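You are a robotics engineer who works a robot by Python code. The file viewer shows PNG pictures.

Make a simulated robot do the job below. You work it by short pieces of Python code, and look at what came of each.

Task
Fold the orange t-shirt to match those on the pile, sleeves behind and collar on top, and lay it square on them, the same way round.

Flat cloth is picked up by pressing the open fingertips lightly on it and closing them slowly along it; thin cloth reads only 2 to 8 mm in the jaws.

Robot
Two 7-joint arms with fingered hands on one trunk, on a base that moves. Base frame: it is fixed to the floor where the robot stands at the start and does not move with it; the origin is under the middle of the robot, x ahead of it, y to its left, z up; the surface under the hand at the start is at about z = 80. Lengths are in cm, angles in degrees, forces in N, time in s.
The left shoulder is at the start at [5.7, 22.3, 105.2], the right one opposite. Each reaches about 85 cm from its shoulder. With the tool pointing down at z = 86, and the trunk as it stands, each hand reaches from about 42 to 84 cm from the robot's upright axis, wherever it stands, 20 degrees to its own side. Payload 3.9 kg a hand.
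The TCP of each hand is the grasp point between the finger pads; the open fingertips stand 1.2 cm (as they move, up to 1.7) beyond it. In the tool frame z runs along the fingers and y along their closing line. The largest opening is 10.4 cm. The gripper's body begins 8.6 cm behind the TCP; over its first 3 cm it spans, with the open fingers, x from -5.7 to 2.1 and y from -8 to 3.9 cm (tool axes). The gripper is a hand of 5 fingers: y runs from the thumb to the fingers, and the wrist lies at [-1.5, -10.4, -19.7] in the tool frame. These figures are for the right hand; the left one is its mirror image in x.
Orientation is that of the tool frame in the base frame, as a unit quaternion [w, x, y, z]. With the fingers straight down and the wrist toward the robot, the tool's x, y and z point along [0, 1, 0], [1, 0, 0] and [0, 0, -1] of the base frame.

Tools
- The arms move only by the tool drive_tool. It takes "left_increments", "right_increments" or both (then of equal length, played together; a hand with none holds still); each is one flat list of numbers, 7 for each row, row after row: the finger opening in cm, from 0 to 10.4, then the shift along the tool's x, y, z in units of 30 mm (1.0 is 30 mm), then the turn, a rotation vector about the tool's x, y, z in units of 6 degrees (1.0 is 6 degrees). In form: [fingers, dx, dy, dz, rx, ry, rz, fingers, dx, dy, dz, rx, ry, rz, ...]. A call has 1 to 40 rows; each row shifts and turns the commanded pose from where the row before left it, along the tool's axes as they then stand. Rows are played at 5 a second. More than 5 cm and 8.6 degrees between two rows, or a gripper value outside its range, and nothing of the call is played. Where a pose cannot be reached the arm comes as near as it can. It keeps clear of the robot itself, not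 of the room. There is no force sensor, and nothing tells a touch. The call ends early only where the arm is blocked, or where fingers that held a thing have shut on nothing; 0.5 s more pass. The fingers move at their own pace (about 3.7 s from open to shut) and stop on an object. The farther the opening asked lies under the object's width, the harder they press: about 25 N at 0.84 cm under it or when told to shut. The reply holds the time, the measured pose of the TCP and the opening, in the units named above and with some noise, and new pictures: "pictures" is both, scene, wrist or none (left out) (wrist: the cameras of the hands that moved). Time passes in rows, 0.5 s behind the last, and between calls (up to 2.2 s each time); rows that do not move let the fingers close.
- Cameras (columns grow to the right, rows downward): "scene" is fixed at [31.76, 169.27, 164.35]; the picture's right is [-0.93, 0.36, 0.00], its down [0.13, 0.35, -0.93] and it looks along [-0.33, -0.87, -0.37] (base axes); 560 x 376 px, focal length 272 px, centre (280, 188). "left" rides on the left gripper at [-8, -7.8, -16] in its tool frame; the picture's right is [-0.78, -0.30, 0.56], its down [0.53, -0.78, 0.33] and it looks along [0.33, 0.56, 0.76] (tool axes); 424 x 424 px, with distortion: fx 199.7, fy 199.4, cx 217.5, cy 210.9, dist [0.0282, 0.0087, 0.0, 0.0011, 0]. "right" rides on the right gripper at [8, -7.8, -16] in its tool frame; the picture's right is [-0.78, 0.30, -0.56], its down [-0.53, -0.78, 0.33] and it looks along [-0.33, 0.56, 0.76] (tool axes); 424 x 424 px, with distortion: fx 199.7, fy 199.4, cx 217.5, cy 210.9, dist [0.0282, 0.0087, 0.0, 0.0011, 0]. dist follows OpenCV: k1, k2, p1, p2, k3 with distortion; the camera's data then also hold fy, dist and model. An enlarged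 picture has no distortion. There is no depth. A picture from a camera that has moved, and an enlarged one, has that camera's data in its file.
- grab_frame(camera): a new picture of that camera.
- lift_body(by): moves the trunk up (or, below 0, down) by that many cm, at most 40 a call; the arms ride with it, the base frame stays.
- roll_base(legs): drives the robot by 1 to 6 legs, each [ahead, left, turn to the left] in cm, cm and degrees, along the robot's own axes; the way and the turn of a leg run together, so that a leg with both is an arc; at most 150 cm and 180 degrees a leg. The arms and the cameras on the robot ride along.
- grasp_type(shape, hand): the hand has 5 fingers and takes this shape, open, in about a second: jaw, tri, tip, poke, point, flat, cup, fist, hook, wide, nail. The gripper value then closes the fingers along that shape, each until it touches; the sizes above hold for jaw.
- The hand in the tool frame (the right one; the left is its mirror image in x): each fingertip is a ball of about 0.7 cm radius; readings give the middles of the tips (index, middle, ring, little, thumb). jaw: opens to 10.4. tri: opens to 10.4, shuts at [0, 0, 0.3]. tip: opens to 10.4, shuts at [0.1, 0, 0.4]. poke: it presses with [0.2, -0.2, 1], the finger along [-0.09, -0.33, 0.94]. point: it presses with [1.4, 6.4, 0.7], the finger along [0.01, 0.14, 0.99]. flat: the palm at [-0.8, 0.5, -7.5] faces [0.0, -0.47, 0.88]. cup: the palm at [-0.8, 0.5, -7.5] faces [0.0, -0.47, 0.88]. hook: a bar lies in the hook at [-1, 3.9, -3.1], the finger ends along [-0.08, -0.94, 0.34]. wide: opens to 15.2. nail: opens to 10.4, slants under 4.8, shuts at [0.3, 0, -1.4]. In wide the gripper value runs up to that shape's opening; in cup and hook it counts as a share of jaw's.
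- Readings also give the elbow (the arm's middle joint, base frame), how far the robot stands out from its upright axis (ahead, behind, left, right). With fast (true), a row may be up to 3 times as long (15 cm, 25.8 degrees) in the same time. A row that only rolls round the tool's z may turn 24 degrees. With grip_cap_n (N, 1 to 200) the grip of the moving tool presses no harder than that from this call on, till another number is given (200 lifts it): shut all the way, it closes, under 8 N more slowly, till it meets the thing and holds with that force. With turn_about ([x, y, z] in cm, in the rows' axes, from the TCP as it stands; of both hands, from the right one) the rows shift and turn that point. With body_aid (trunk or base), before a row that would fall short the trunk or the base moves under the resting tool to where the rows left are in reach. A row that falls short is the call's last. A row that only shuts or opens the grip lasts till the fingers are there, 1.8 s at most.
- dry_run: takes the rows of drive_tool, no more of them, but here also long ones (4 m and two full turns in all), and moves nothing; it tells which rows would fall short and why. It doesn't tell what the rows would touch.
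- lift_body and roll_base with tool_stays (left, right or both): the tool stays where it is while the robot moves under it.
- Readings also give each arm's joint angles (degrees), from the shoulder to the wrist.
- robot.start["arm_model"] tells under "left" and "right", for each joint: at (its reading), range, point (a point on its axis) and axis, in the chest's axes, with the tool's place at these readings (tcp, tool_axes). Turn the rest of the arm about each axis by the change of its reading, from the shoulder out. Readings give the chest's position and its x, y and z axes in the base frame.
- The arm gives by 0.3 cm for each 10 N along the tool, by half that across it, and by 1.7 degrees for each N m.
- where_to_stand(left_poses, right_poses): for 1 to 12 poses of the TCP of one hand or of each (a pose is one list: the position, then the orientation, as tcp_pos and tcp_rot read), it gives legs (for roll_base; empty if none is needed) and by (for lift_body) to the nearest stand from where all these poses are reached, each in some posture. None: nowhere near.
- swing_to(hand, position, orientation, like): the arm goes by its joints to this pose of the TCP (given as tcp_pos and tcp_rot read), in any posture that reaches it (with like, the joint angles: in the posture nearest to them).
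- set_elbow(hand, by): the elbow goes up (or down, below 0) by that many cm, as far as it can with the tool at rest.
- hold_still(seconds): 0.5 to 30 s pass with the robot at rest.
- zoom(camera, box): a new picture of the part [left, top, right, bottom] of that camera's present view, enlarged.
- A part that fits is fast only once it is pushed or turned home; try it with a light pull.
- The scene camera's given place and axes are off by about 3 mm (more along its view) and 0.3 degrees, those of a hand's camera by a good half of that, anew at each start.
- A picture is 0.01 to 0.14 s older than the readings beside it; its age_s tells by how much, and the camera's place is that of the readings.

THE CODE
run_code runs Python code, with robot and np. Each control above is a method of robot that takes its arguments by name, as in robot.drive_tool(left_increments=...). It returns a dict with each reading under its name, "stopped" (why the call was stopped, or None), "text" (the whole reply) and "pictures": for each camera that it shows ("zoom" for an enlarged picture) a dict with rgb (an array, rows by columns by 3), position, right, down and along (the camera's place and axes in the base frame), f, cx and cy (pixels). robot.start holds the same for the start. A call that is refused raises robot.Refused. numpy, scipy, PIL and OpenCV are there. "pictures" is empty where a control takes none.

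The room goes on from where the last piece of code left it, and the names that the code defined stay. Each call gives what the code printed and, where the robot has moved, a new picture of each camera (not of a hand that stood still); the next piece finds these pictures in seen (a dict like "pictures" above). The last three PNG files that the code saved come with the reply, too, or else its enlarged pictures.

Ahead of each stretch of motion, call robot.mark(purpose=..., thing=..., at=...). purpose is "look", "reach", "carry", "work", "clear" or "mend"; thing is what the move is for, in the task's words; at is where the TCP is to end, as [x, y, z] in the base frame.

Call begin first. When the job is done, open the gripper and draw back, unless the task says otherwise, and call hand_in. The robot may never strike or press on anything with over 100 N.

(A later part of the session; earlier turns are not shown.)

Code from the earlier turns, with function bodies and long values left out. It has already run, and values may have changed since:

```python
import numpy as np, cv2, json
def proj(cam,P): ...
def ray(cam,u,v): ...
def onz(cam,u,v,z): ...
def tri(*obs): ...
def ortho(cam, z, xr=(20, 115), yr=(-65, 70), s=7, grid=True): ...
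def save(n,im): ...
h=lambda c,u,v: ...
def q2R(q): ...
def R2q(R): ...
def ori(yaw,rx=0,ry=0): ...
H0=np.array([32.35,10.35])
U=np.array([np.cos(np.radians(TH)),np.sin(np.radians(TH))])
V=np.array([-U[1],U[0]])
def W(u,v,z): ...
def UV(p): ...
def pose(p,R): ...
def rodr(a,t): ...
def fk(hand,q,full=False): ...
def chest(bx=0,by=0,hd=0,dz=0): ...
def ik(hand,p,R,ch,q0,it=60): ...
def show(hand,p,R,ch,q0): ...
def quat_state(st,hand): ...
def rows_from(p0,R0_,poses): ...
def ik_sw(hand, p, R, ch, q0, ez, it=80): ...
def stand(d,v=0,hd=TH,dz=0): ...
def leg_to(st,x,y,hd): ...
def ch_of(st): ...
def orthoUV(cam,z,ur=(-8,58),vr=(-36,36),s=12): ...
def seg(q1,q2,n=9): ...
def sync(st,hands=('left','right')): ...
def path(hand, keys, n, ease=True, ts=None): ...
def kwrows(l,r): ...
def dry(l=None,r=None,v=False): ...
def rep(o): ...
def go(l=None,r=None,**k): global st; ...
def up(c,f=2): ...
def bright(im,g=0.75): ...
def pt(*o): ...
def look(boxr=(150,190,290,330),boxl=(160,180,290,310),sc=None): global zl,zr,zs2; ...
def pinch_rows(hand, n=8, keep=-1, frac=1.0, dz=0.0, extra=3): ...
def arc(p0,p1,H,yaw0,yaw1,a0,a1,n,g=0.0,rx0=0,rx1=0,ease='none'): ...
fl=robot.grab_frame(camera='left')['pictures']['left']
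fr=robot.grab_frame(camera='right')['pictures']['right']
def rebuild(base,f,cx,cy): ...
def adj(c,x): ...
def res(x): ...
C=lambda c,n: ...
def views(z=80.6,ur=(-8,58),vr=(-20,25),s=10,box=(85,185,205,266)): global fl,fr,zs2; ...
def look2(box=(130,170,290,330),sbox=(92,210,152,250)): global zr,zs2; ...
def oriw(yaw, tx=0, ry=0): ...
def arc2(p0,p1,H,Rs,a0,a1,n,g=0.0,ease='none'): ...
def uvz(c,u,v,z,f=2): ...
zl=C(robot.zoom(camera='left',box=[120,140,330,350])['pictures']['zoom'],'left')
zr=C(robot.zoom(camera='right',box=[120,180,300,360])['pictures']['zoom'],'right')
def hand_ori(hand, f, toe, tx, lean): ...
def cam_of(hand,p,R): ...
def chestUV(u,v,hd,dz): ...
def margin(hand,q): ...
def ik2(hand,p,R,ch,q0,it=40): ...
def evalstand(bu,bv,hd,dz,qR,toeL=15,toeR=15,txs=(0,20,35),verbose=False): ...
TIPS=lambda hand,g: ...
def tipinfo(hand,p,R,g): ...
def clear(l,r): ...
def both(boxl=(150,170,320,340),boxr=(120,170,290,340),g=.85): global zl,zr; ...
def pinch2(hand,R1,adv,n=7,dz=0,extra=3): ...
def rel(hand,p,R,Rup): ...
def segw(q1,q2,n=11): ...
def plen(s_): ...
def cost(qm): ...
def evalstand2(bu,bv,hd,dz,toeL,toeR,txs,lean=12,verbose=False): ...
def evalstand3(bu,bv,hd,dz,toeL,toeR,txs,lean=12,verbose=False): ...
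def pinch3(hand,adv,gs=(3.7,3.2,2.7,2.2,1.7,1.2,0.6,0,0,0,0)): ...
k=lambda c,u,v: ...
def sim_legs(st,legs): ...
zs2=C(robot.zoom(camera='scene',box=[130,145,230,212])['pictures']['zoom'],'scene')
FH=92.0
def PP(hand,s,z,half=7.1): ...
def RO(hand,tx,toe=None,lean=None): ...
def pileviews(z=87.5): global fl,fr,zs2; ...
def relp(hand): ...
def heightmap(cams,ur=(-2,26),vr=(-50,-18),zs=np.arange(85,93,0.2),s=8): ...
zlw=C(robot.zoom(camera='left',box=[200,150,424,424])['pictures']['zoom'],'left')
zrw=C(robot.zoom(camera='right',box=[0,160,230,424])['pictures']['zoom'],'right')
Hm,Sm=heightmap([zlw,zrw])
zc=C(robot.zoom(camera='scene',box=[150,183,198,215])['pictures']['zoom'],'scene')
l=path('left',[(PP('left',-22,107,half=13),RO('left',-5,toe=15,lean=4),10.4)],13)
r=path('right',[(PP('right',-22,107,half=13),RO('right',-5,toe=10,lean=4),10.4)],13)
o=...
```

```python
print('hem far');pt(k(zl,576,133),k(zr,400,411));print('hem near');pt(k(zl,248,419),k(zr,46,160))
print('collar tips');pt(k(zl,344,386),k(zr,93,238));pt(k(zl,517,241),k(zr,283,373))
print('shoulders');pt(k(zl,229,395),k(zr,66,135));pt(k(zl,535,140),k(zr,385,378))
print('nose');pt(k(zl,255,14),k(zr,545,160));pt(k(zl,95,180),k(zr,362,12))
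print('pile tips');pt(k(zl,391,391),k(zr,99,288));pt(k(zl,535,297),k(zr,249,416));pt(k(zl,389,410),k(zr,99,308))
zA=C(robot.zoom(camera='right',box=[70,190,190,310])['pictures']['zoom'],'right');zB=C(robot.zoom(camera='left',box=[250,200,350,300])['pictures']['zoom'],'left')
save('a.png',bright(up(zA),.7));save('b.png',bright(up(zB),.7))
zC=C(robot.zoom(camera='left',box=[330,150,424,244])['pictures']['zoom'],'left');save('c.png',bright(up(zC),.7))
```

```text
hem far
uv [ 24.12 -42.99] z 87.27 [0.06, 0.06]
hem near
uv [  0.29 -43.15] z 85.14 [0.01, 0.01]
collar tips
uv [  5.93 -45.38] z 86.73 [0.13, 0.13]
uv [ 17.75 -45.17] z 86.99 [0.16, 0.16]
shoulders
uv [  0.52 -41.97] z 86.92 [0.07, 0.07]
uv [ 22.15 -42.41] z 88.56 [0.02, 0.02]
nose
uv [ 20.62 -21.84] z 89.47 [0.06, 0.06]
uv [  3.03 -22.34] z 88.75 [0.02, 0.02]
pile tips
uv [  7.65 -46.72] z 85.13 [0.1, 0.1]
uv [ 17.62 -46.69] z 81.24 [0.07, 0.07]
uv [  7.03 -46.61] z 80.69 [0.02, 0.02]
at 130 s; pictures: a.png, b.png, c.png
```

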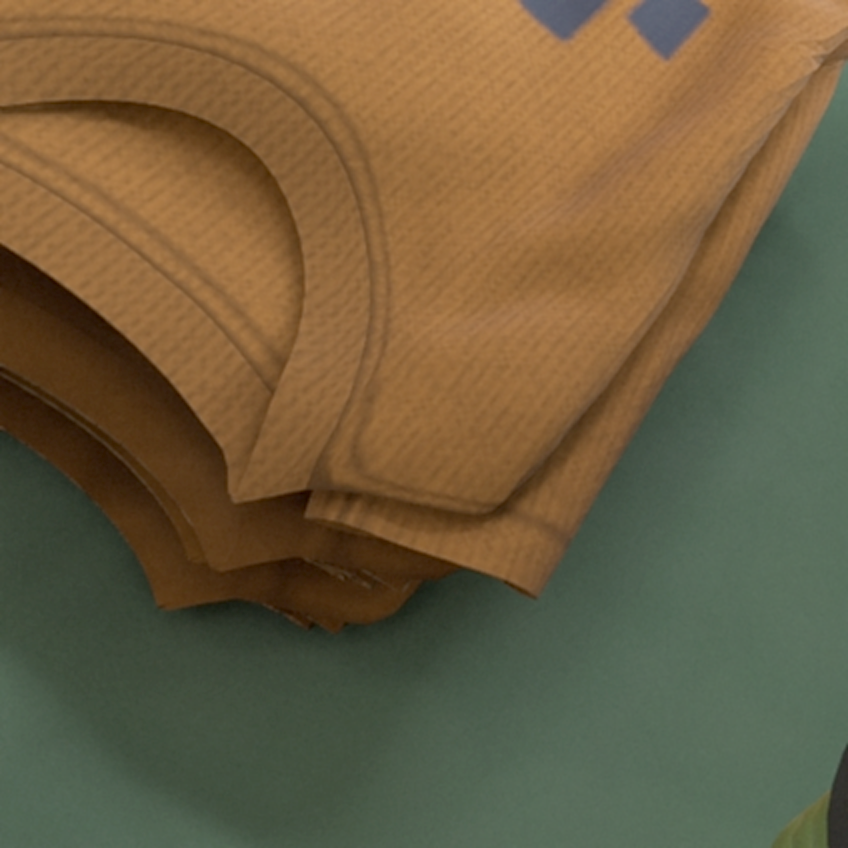

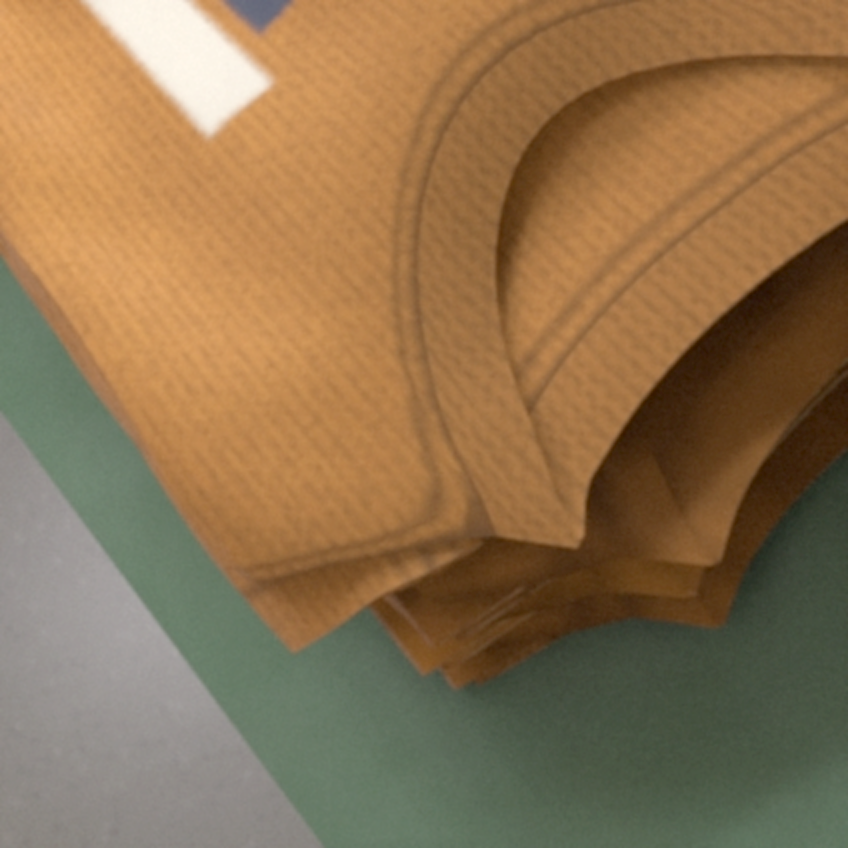

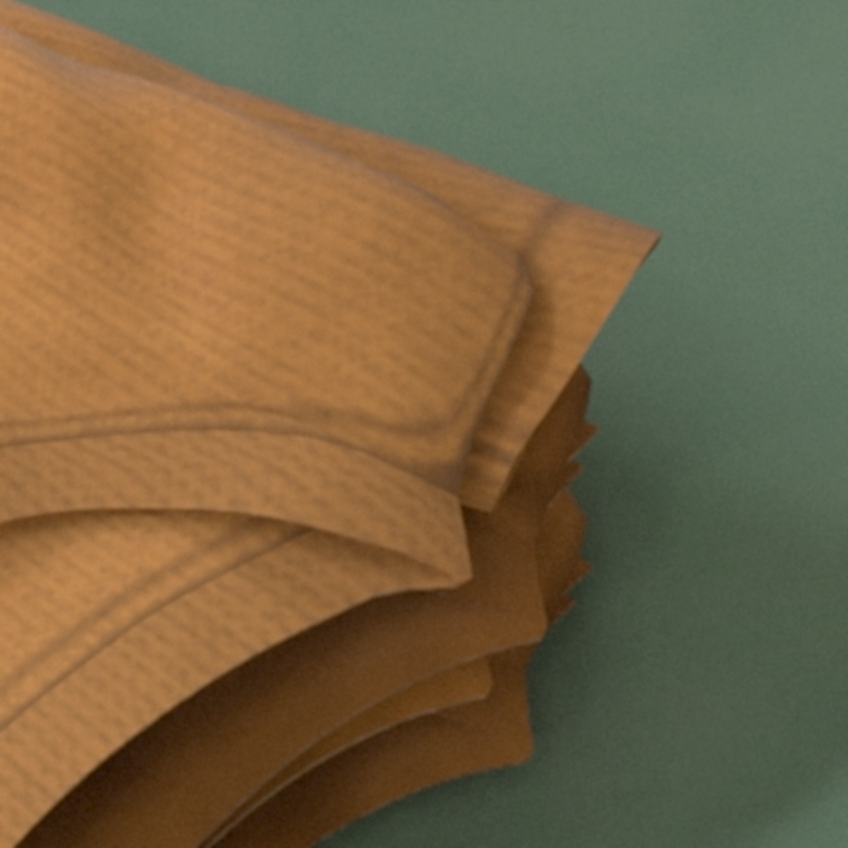

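```python
RLs=hand_ori('left',FH,-4,0,8);RRs=hand_ori('right',FH,-4,0,8)
def sidepose(hand,uball,zball,vc=-38.2,g=5.0):
    R=RLs if hand=='left' else RRs
    T=TIPS(hand,g)@R.T;mid=(T[0]+T[4])/2
    return (W(uball,vc,zball)-mid-np.array([0,0,0.13]),R,g)
l=path('left',[sidepose('left',-2.6,93),sidepose('left',-1.4,85.3)],14);r=path('right',[sidepose('right',26.8,94),sidepose('right',25.7,86.5)],14)
tipinfo('left',*l[-1]);tipinfo('right',*r[-1])
l2=[sidepose('left',a,b) for a,b in((-0.3,85.4),(1.2,86.1),(2.6,86.9))];r2=[sidepose('right',a,b) for a,b in((24.7,86.6),(23.3,87.1),(22.0,87.8))]
clear(l+l2,r+r2);o=dry(l+l2,r+r2)
if 'every row' in o['text']:
    robot.mark(purpose='mend',thing='square the sides of the folded orange t-shirt on the pile',at=[float(a) for a in l2[-1][0]])
    o=go(l,r);both(boxl=(170,150,424,404),boxr=(0,150,254,404));pileviews(z=87)
```

```text
left [((np.float64(-1.4), np.float64(-35.0)), np.float64(84.46)), ((np.float64(-3.1), np.float64(-35.2)), np.float64(84.2)), ((np.float64(-4.8), np.float64(-35.2)), np.float64(84.37)), ((np.float64(-6.5), np.float64(-35.3)), np.float64(85.34)), ((np.float64(-1.4), np.float64(-41.4)), np.float64(84.48))]
right [((np.float64(25.5), np.float64(-35.0)), np.float64(85.66)), ((np.float64(27.2), np.float64(-35.0)), np.float64(85.4)), ((np.float64(28.9), np.float64(-35.0)), np.float64(85.57)), ((np.float64(30.6), np.float64(-35.0)), np.float64(86.54)), ((np.float64(25.9), np.float64(-41.4)), np.float64(85.68))]
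least gap between hands 2.1 at row 17
left_increments max step 2.1 cm 2.8 deg
right_increments max step 2.0 cm 2.2 deg
every row is in reach
t 135.5 stopped None chest [23.65, -81.0, 105.86] base [23.6, -82.55, 77.2]
left uv [ -1.67 -38.26] z 85.57 err [ 0.06 -0.04  0.11] rot err 0.4 open 4.96 elb [-11.4, -42.9, 102.9] q [ 94.  42. -83. 112.  52. -80.  82.]
    tips [[-0.6, 3.19, 0.39], [1.14, 3.17, 0.45], [2.61, 3.28, -0.01], [4.25, 3.48, -1.21], [0.0, -3.18, 0.32]]
right uv [ 26.06 -38.27] z 86.73 err [ 0.01 -0.06  0.07] rot err 0.2 open 5.0 elb [74.0, -64.8, 105.7] q [ 100.   49.  -90.  111. -120.   68. -109.]
    tips [[0.68, 3.24, 0.45], [-1.02, 3.11, 0.36], [-2.77, 3.26, 0.03], [-4.14, 3.49, -1.21], [0.03, -3.32, 0.27]]
at 136 s; pictures: scene, right, left, a.png, c.png, b.png
```

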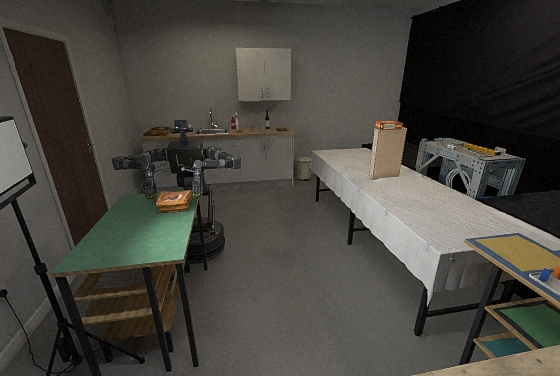

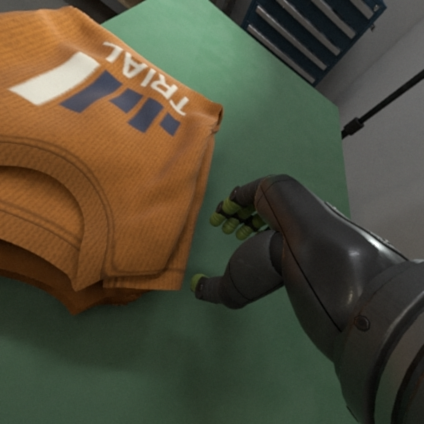

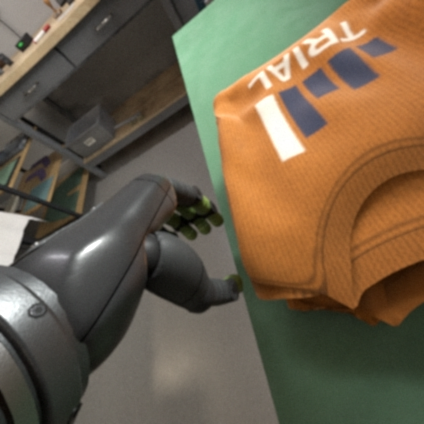

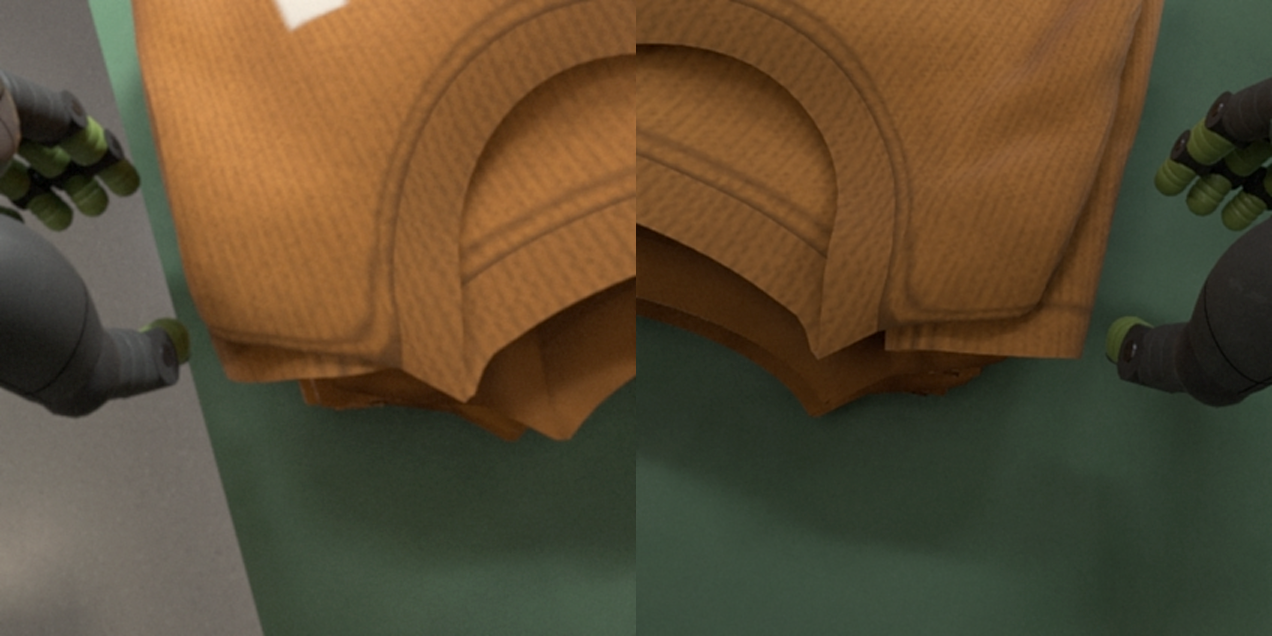

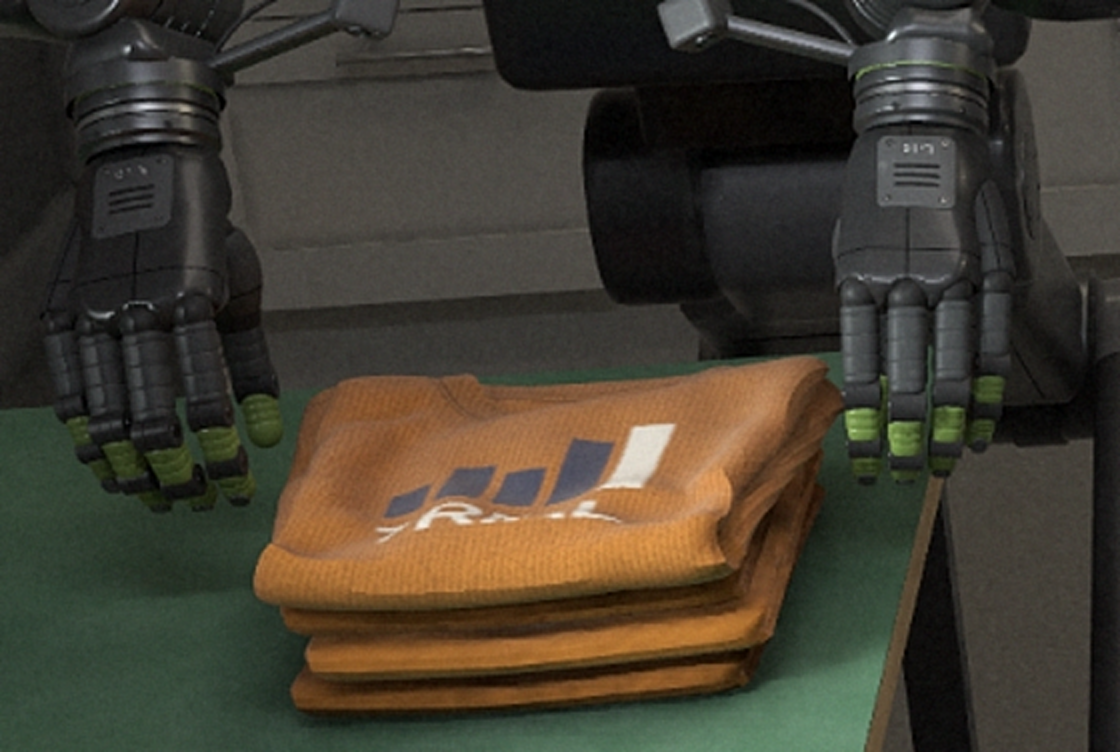

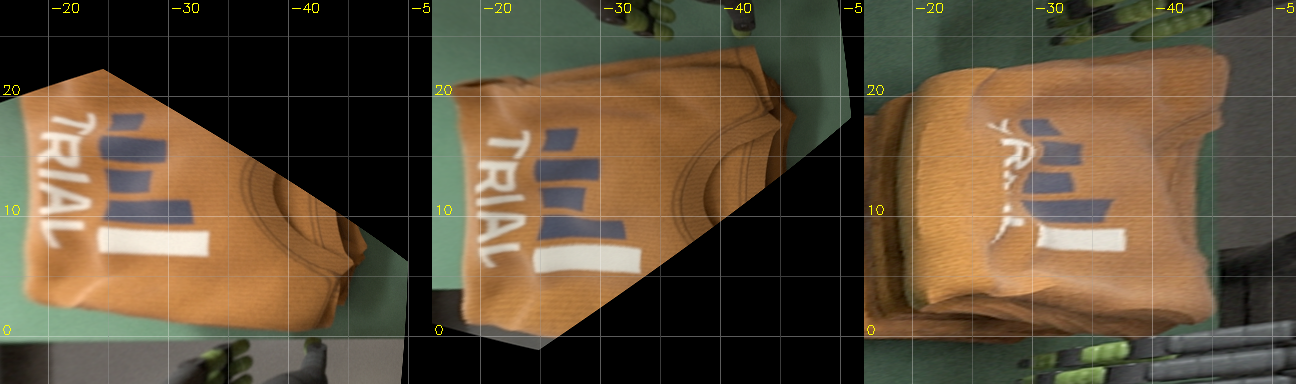

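```python
l=path('left',[sidepose('left',a,b,vc=-37.7) for a,b in((-0.3,85.4),(1.2,86.0),(2.5,86.8))],10)
r=path('right',[sidepose('right',a,b,vc=-37.7) for a,b in((24.6,86.6),(23.3,87.0),(22.1,87.6))],10)
o=go(l,r);both(boxl=(170,120,424,374),boxr=(0,120,254,374));pileviews(z=87.5)
```

```text
t 138.0 stopped None chest [23.62, -81.02, 105.94] base [23.6, -82.55, 77.2]
left uv [  2.14 -37.72] z 87.16 err [-0.02  0.02  0.2 ] rot err 0.3 open 5.0 elb [-7.8, -41.4, 103.8] q [ 96.  35. -83. 108.  53. -83.  84.]
    tips [[-0.6, 3.19, 0.39], [1.14, 3.17, 0.45], [2.61, 3.28, -0.01], [4.25, 3.48, -1.21], [0.0, -3.3, 0.44]]
right uv [ 22.47 -37.75] z 87.84 err [ 0.02 -0.04  0.08] rot err 0.2 open 5.0 elb [72.0, -62.1, 106.3] q [ 101.   43.  -89.  109. -120.   71. -106.]
    tips [[0.68, 3.24, 0.45], [-1.02, 3.11, 0.36], [-2.77, 3.26, 0.03], [-4.14, 3.49, -1.21], [0.03, -3.32, 0.27]]
at 138 s; pictures: scene, right, left, a.png, c.png, b.png
```

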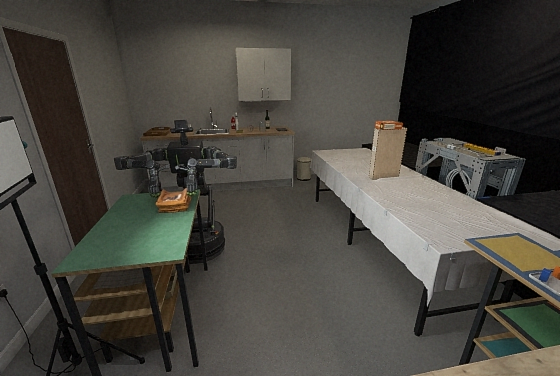

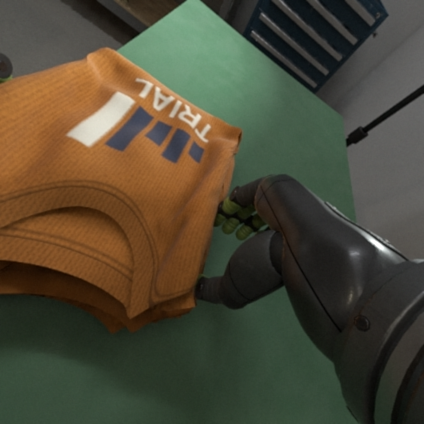

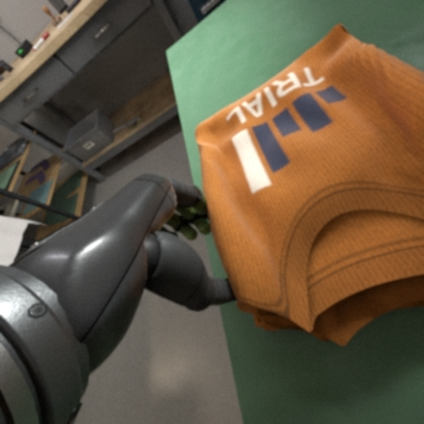

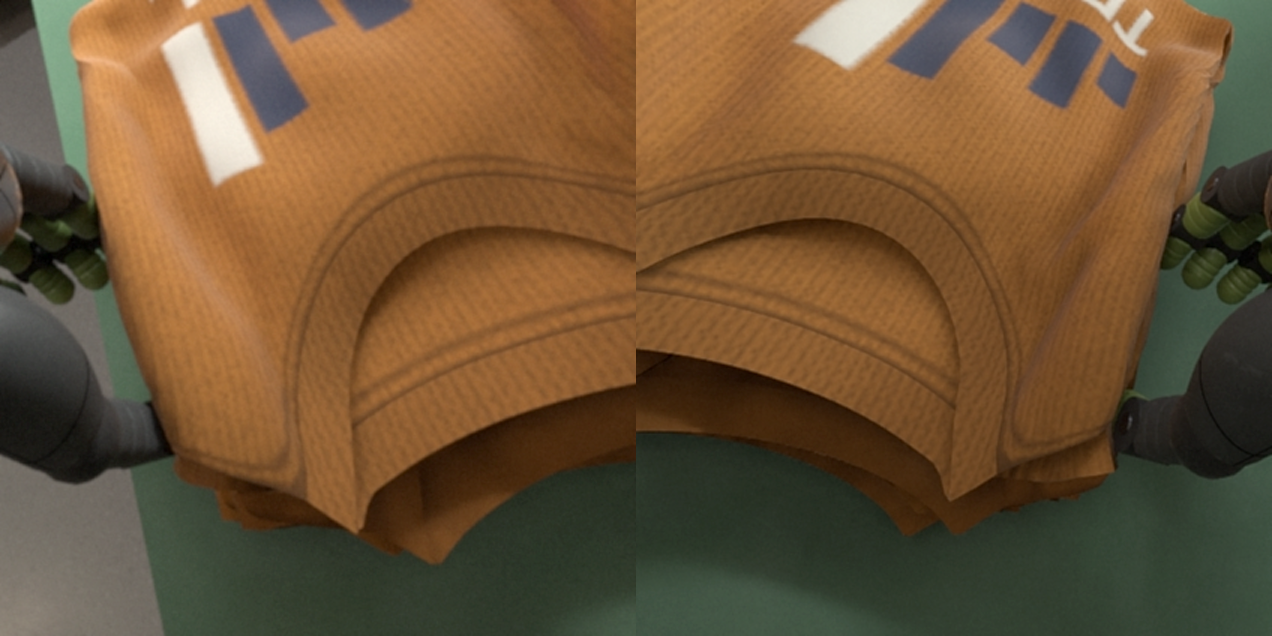

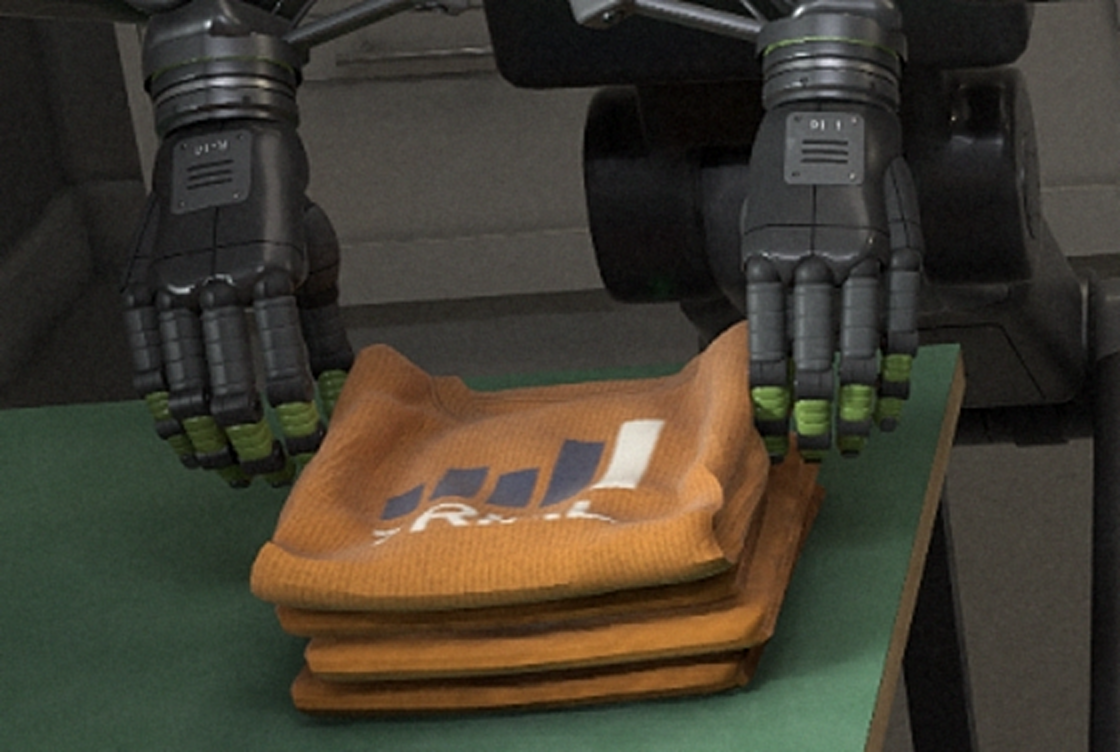

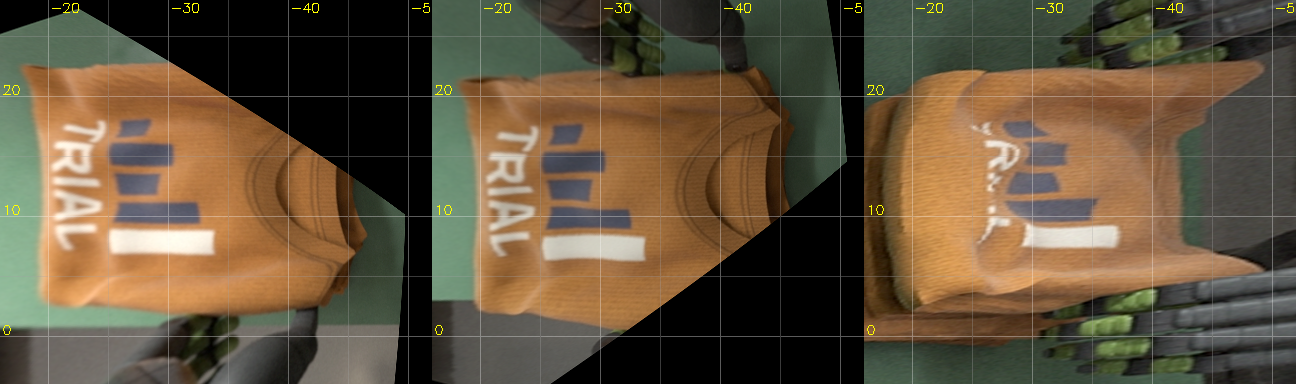

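```python
l=path('left',[sidepose('left',a,b,vc=-37.7) for a,b in((2.2,86.4),(1.3,85.9),(-0.6,85.7),(-2.6,87.5))],10)
r=path('right',[sidepose('right',a,b,vc=-37.7) for a,b in((22.2,86.8),(23.2,86.2),(25.0,86.1),(27,88))],10)
o=go(l,r);both(boxl=(170,120,424,374),boxr=(0,120,254,374));pileviews(z=87.5)
```

```text
t 140.4 stopped None chest [23.64, -81.02, 105.89] base [23.6, -82.55, 77.2]
left uv [ -2.87 -37.72] z 87.83 err [0.08 0.   0.17] rot err 0.4 open 4.96 elb [-12.2, -43.3, 104.3] q [ 96.  43. -83. 111.  56. -80.  79.]
    tips [[-0.6, 3.19, 0.39], [1.14, 3.17, 0.45], [2.61, 3.28, -0.01], [4.25, 3.48, -1.21], [-0.07, -3.33, 0.27]]
right uv [ 27.42 -37.76] z 88.24 err [ 0.07 -0.06  0.08] rot err 0.1 open 4.96 elb [74.4, -65.5, 106.1] q [ 101.   50.  -88.  109. -118.   69. -113.]
    tips [[0.68, 3.24, 0.45], [-1.02, 3.11, 0.36], [-2.77, 3.26, 0.03], [-4.14, 3.49, -1.21], [0.03, -3.23, 0.28]]
at 140 s; pictures: scene, right, left, a.png, c.png, b.png
```

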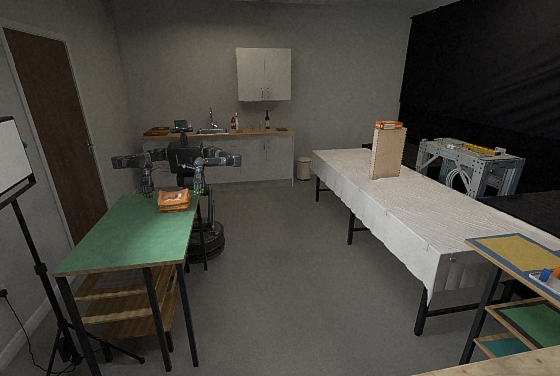

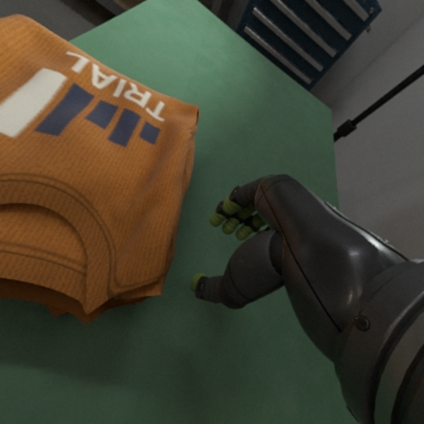

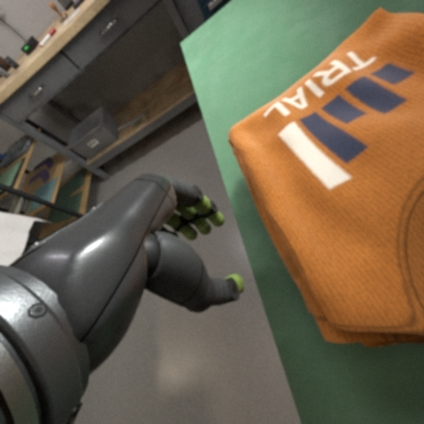

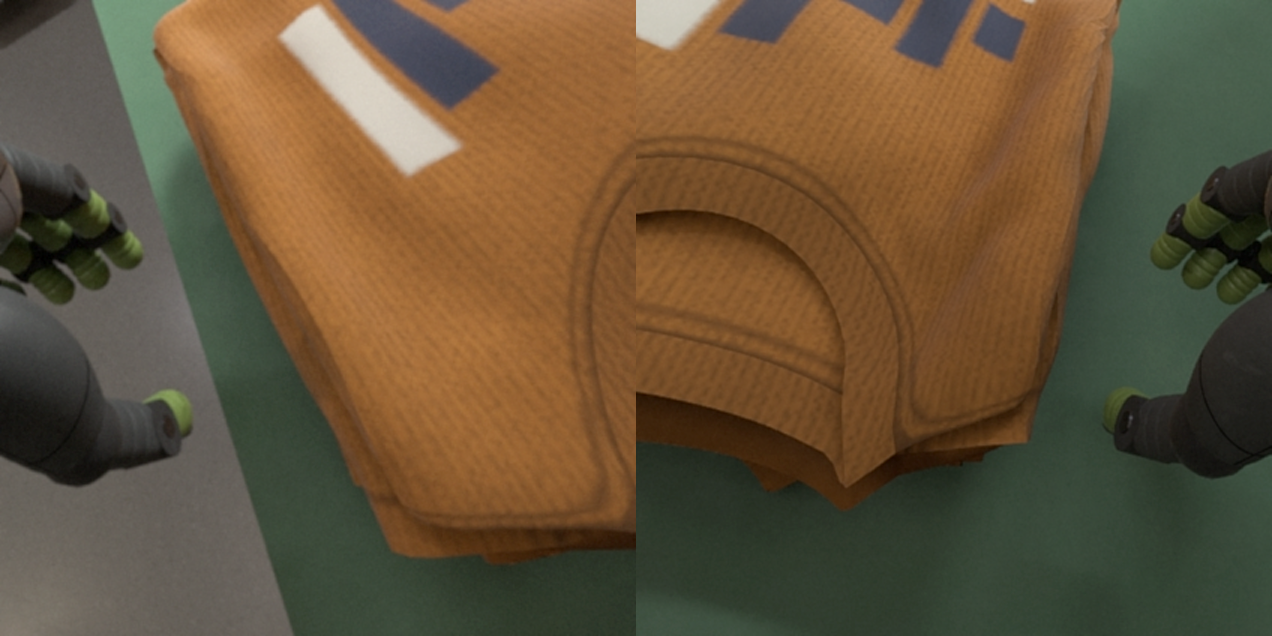

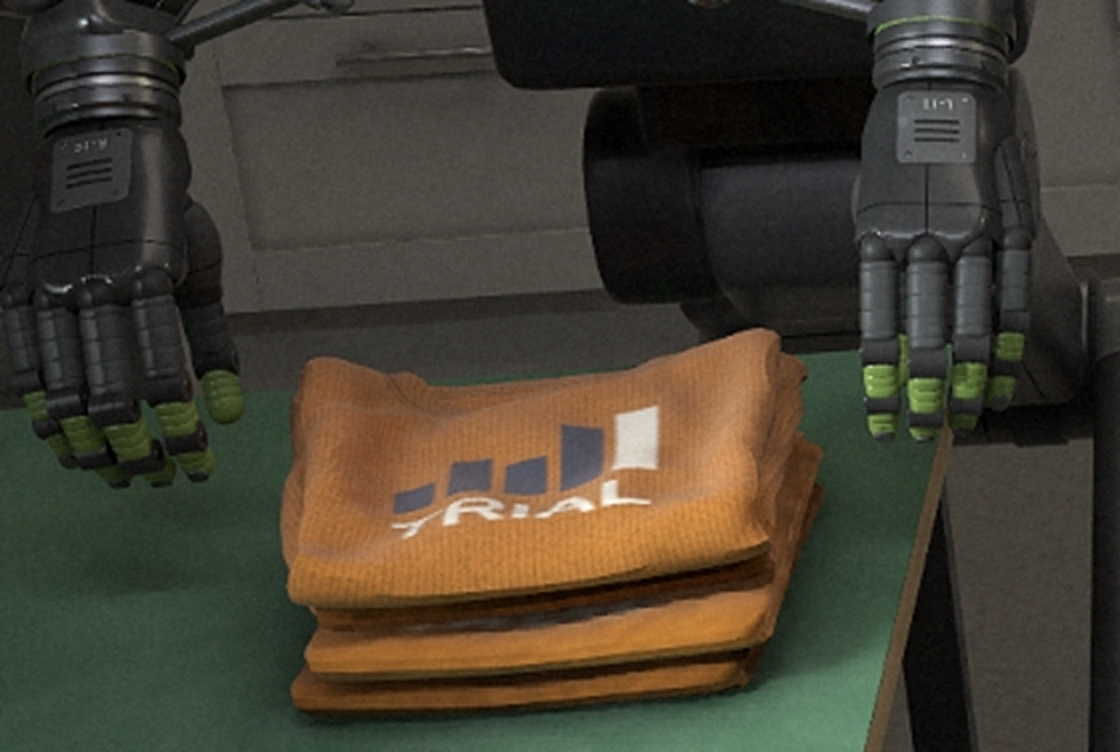

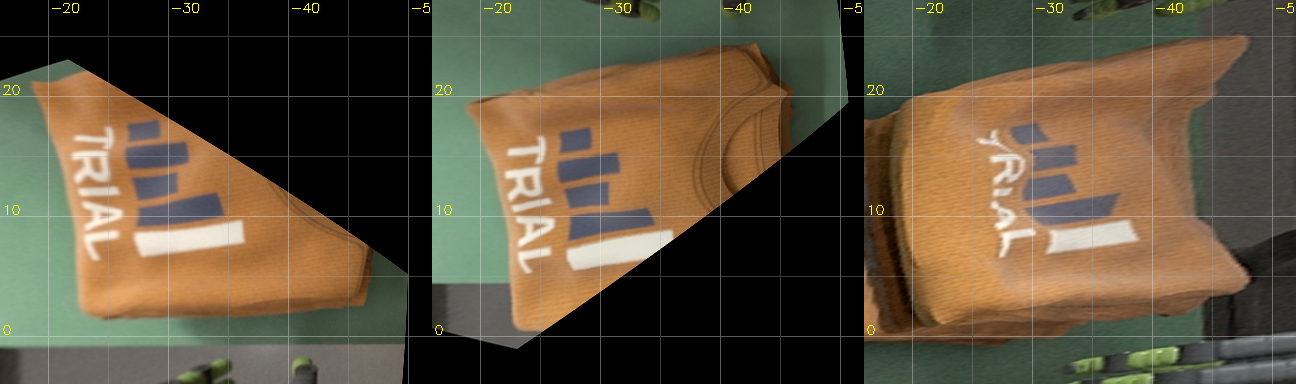

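```python
zc2=C(robot.zoom(camera='scene',box=[150,183,198,215])['pictures']['zoom'],'scene');save('c.png',np.vstack([bright(up(zc,1.5),.75),bright(up(zc2,1.5),.75)]))
zA=C(robot.zoom(camera='right',box=[0,200,180,380])['pictures']['zoom'],'right');zB=C(robot.zoom(camera='left',box=[244,230,424,410])['pictures']['zoom'],'left')
save('a.png',bright(up(zA),.6));save('b.png',bright(up(zB),.7))
```

```text
at 140 s; pictures: c.png, a.png, b.png
```

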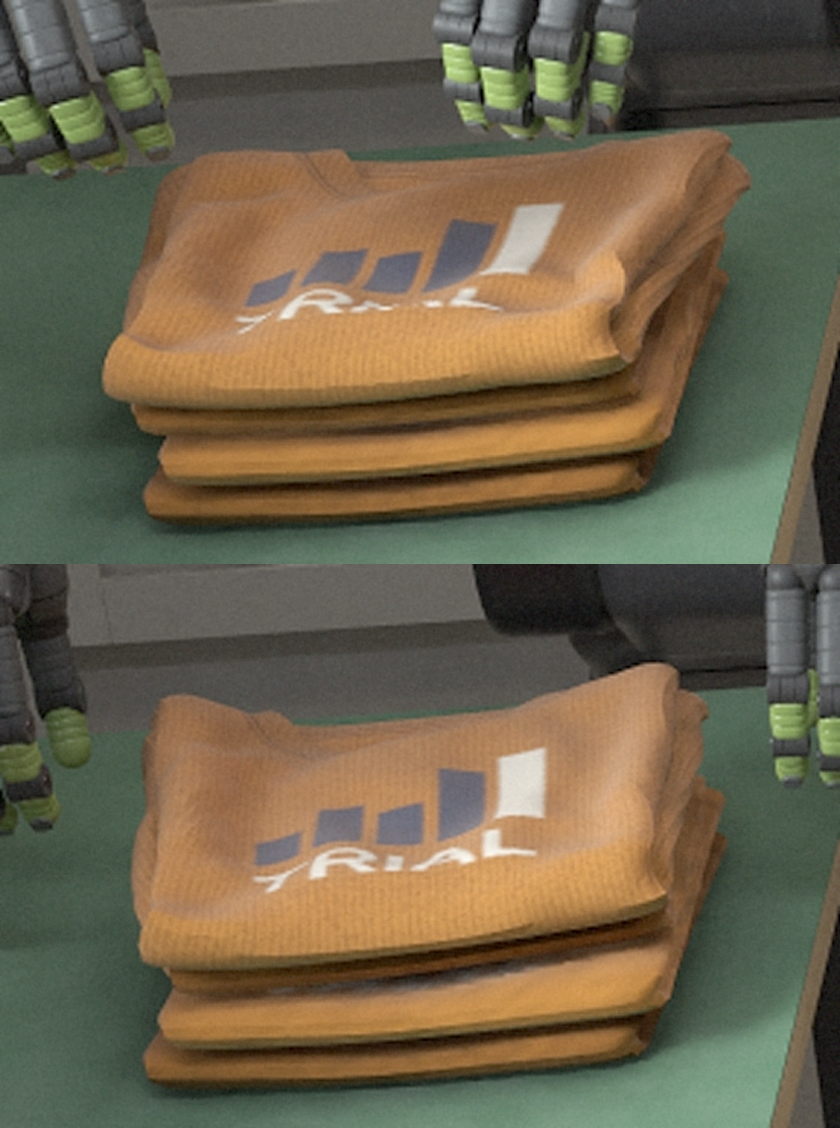

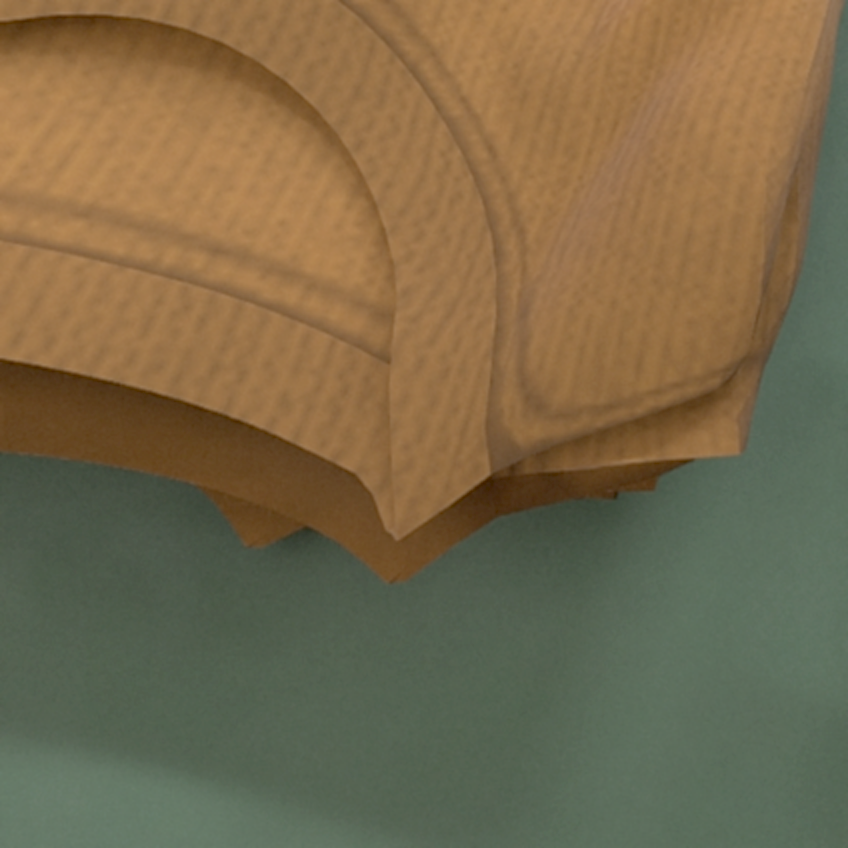

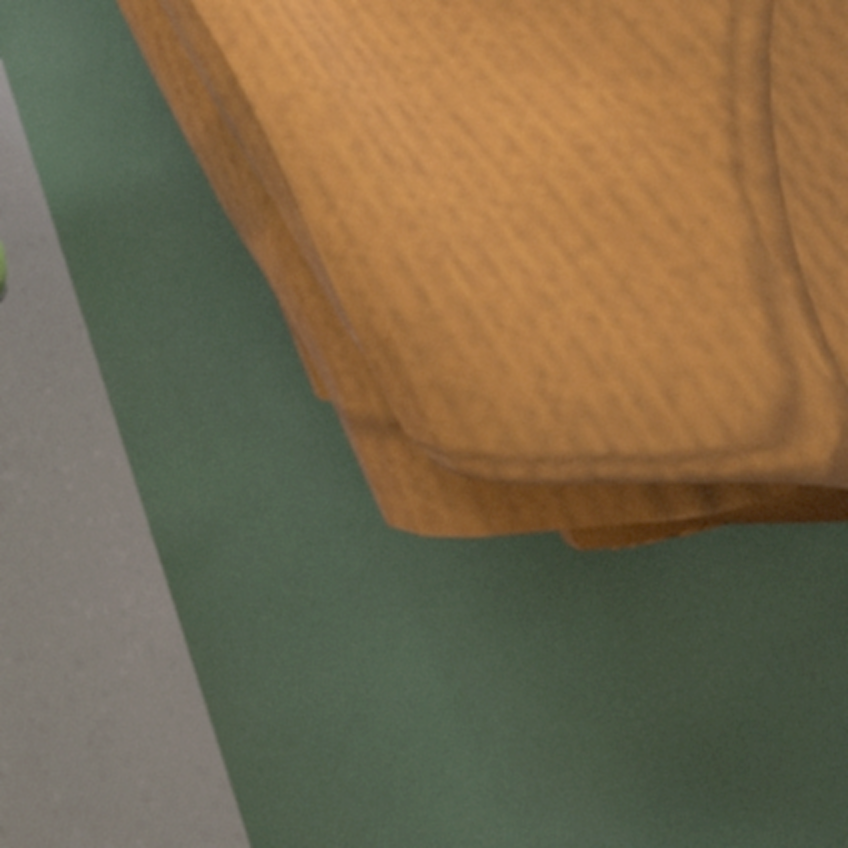

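```python
zl2=C(robot.zoom(camera='left',box=[215,0,424,209])['pictures']['zoom'],'left');zr2=C(robot.zoom(camera='right',box=[0,0,215,215])['pictures']['zoom'],'right')
save('a.png',np.hstack([up(zl2,1.5),bright(up(zr2,1.5),.8)]))
print('top shirt far collar tip now',uvz(zA,393,582,85.1),'near shoulder',uvz(zB,578,548,85.1),'bottom tip',uvz(zA,250,548,81))
for nm,c,a,b in(('before',zc,(135,412),(633,388)),('now',zc2,(167,412),(666,360))):
    print(nm,uvz(c,*a,84.8,1.5),uvz(c,*b,84.8,1.5))
print('second',uvz(zc,162,462,82.9,1.5),uvz(zc,668,425,82.9,1.5),'third',uvz(zc,146,497,81,1.5),uvz(zc,640,475,81,1.5))
save('b.png',np.hstack([bright(orthoUV(c,88.4,ur=(-4,28),vr=(-52,-16),s=12),.85) for c in(fl,fr,zc2)]))
```

```text
top shirt far collar tip now [ 20.4  -46.22] near shoulder [  4.72 -47.17] bottom tip [ 17.68 -46.57]
before [ 21.47 -24.39] [  2.61 -23.12]
now [ 20.24 -24.16] [  1.68 -25.62]
second [ 20.61 -23.68] [  1.57 -23.53] third [ 21.72 -24.66] [  2.82 -23.13]
at 140 s; pictures: a.png, b.png
```

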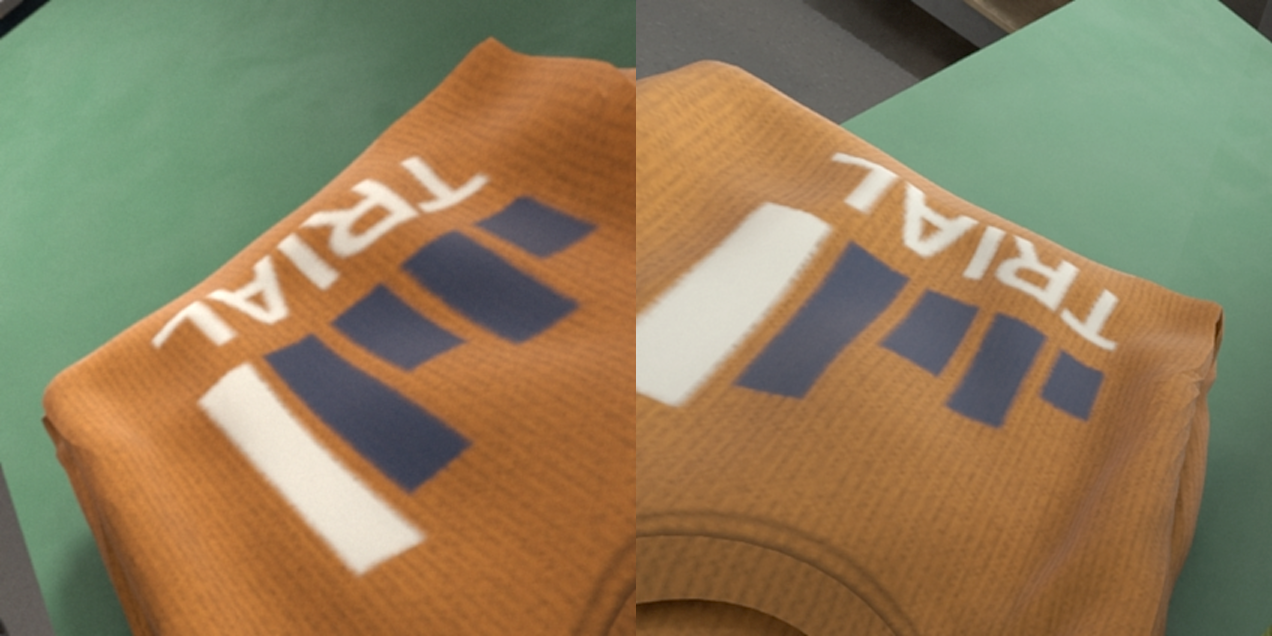

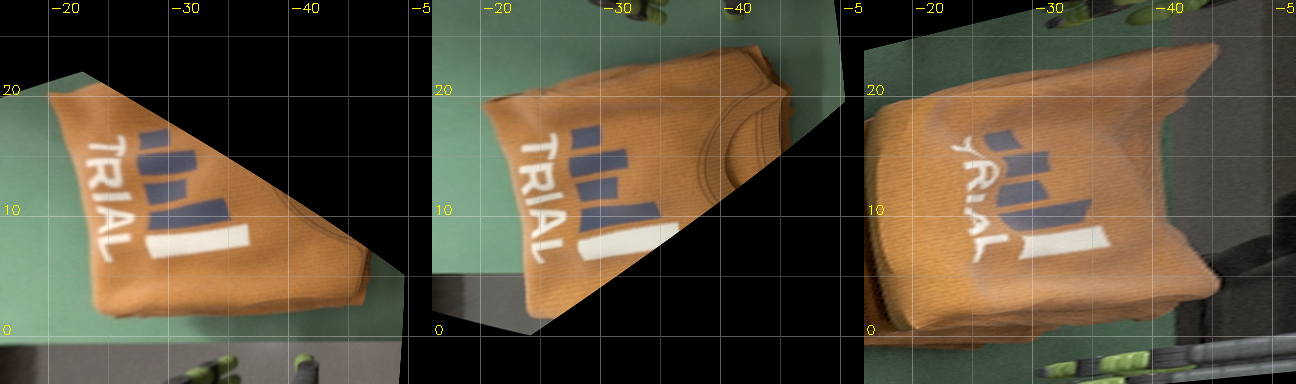

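```python
Rp=hand_ori('left',FH,0,-30,0)
def thumbpose(u,v,z,R=None,g=10.4):
    R=Rp if R is None else R
    return (W(u,v,z-0.13)-R@np.array([0,-5.92,0.22]),R,g)
l=path('left',[(W(-2.5,-41,94),hand_ori('left',FH,-2,-10,5),7),thumbpose(7,-52,90.5,hand_ori('left',FH,0,-25,0)),thumbpose(12.2,-50.8,84.75)],17)
r=path('right',[(W(29.5,-40,97),RRs,7),(W(29,-45,107),RO('right',-5,toe=10,lean=4),10.4)],17)
for p,R,g in l[3::3]+l[-1:]:
    T=p+TIPS('left',g)@R.T;print([(round(float(UV(t)[0])),round(float(UV(t)[1])),round(float(t[2]-.7),1)) for t in T])
clear(l,r);o=dry(l+[thumbpose(8.6,-47,84.75)],r+r[-1:])
```

```text
[(-2, -36, 92.3), (-4, -36, 92.1), (-6, -36, 92.3), (-7, -36, 93.3), (-2, -43, 91.5)]
[(-1, -38, 94.0), (-3, -38, 93.9), (-4, -38, 94.2), (-6, -39, 95.2), (-1, -47, 91.9)]
[(5, -41, 94.4), (3, -41, 94.4), (2, -41, 94.7), (0, -42, 95.9), (5, -51, 90.4)]
[(9, -41, 93.4), (8, -41, 93.4), (6, -41, 93.8), (4, -42, 94.9), (9, -51, 88.1)]
[(12, -41, 90.4), (10, -41, 90.4), (8, -41, 90.8), (7, -41, 91.9), (12, -51, 84.7)]
[(12, -40, 89.7), (11, -41, 89.7), (9, -41, 90.1), (8, -41, 91.2), (12, -51, 83.9)]
least gap between hands 12.4 at row 1
left_increments max step 5.2 cm 2.9 deg
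right_increments max step 1.6 cm 2.2 deg
every row is in reach
at 140 s; pictures: scene
```

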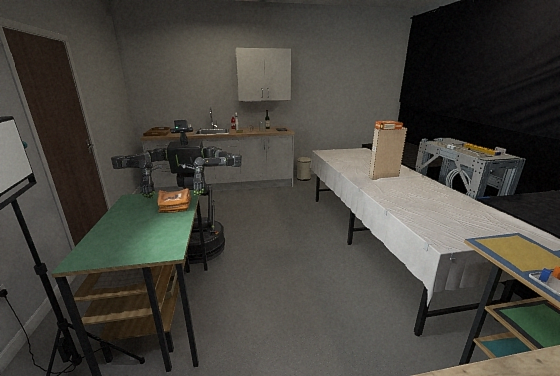

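```python
Rp=hand_ori('left',FH,0,-35,0)
l=path('left',[(W(-2.5,-41,94),hand_ori('left',FH,-2,-10,5),7),thumbpose(7,-52,90.5,hand_ori('left',FH,0,-28,0)),thumbpose(12.2,-50.8,84.75)],17)
o=dry(l+[thumbpose(8.6,-47,84.75)],r+r[-1:])
def pushviews():
    global zs2,zl,zr
    zs2=C(robot.zoom(camera='scene',box=[150,183,198,215])['pictures']['zoom'],'scene');save('c.png',bright(up(zs2),.8))
    zl=C(robot.zoom(camera='left',box=[190,150,400,360])['pictures']['zoom'],'left');zr=C(robot.zoom(camera='right',box=[0,110,210,320])['pictures']['zoom'],'right')
    save('a.png',np.hstack([bright(up(zl,1.5),.7),bright(up(zr,1.5),.7)]))
    save('b.png',np.hstack([bright(orthoUV(c,z,ur=(-4,28),vr=(-54,-16),s=11),.7) for c,z in((zr,88.3),(zr,85.1),(zl,85.1))]))
if 'every row' in o['text']:
    robot.mark(purpose='mend',thing='top shirt of the pile, back square',at=[float(a) for a in thumbpose(8.6,-47,84.75)[0]])
    o=go(l,r);pushviews()
```

```text
left_increments max step 5.2 cm 3.3 deg
right_increments max step 1.6 cm 2.2 deg
every row is in reach
t 144.8 stopped None chest [23.75, -81.13, 105.97] base [23.6, -82.55, 77.2]
left uv [ 12.18 -46.09] z 88.34 err [ 0.14 -0.04  0.14] rot err 0.4 open 10.4 elb [7.1, -40.1, 108.1] q [ 105.    8. -109.  125.   22. -111.  118.]
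    tips [[-0.63, 5.83, 0.36], [1.13, 5.94, 0.45], [2.66, 5.95, -0.01], [4.29, 5.72, -1.82], [-0.01, -5.94, 0.1]]
right uv [ 29.13 -45.02] z 107.09 err [ 0.12 -0.04  0.09] rot err 0.4 open 9.84 elb [75.6, -70.2, 113.4] q [ 122.   56.  -77.  114.  -94.   82. -132.]
    tips [[0.66, 5.84, 0.28], [-1.09, 5.75, 0.45], [-2.86, 5.89, -0.02], [-4.26, 5.54, -1.83], [-0.01, -5.92, 0.22]]
at 145 s; pictures: scene, right, left, c.png, a.png, b.png
```

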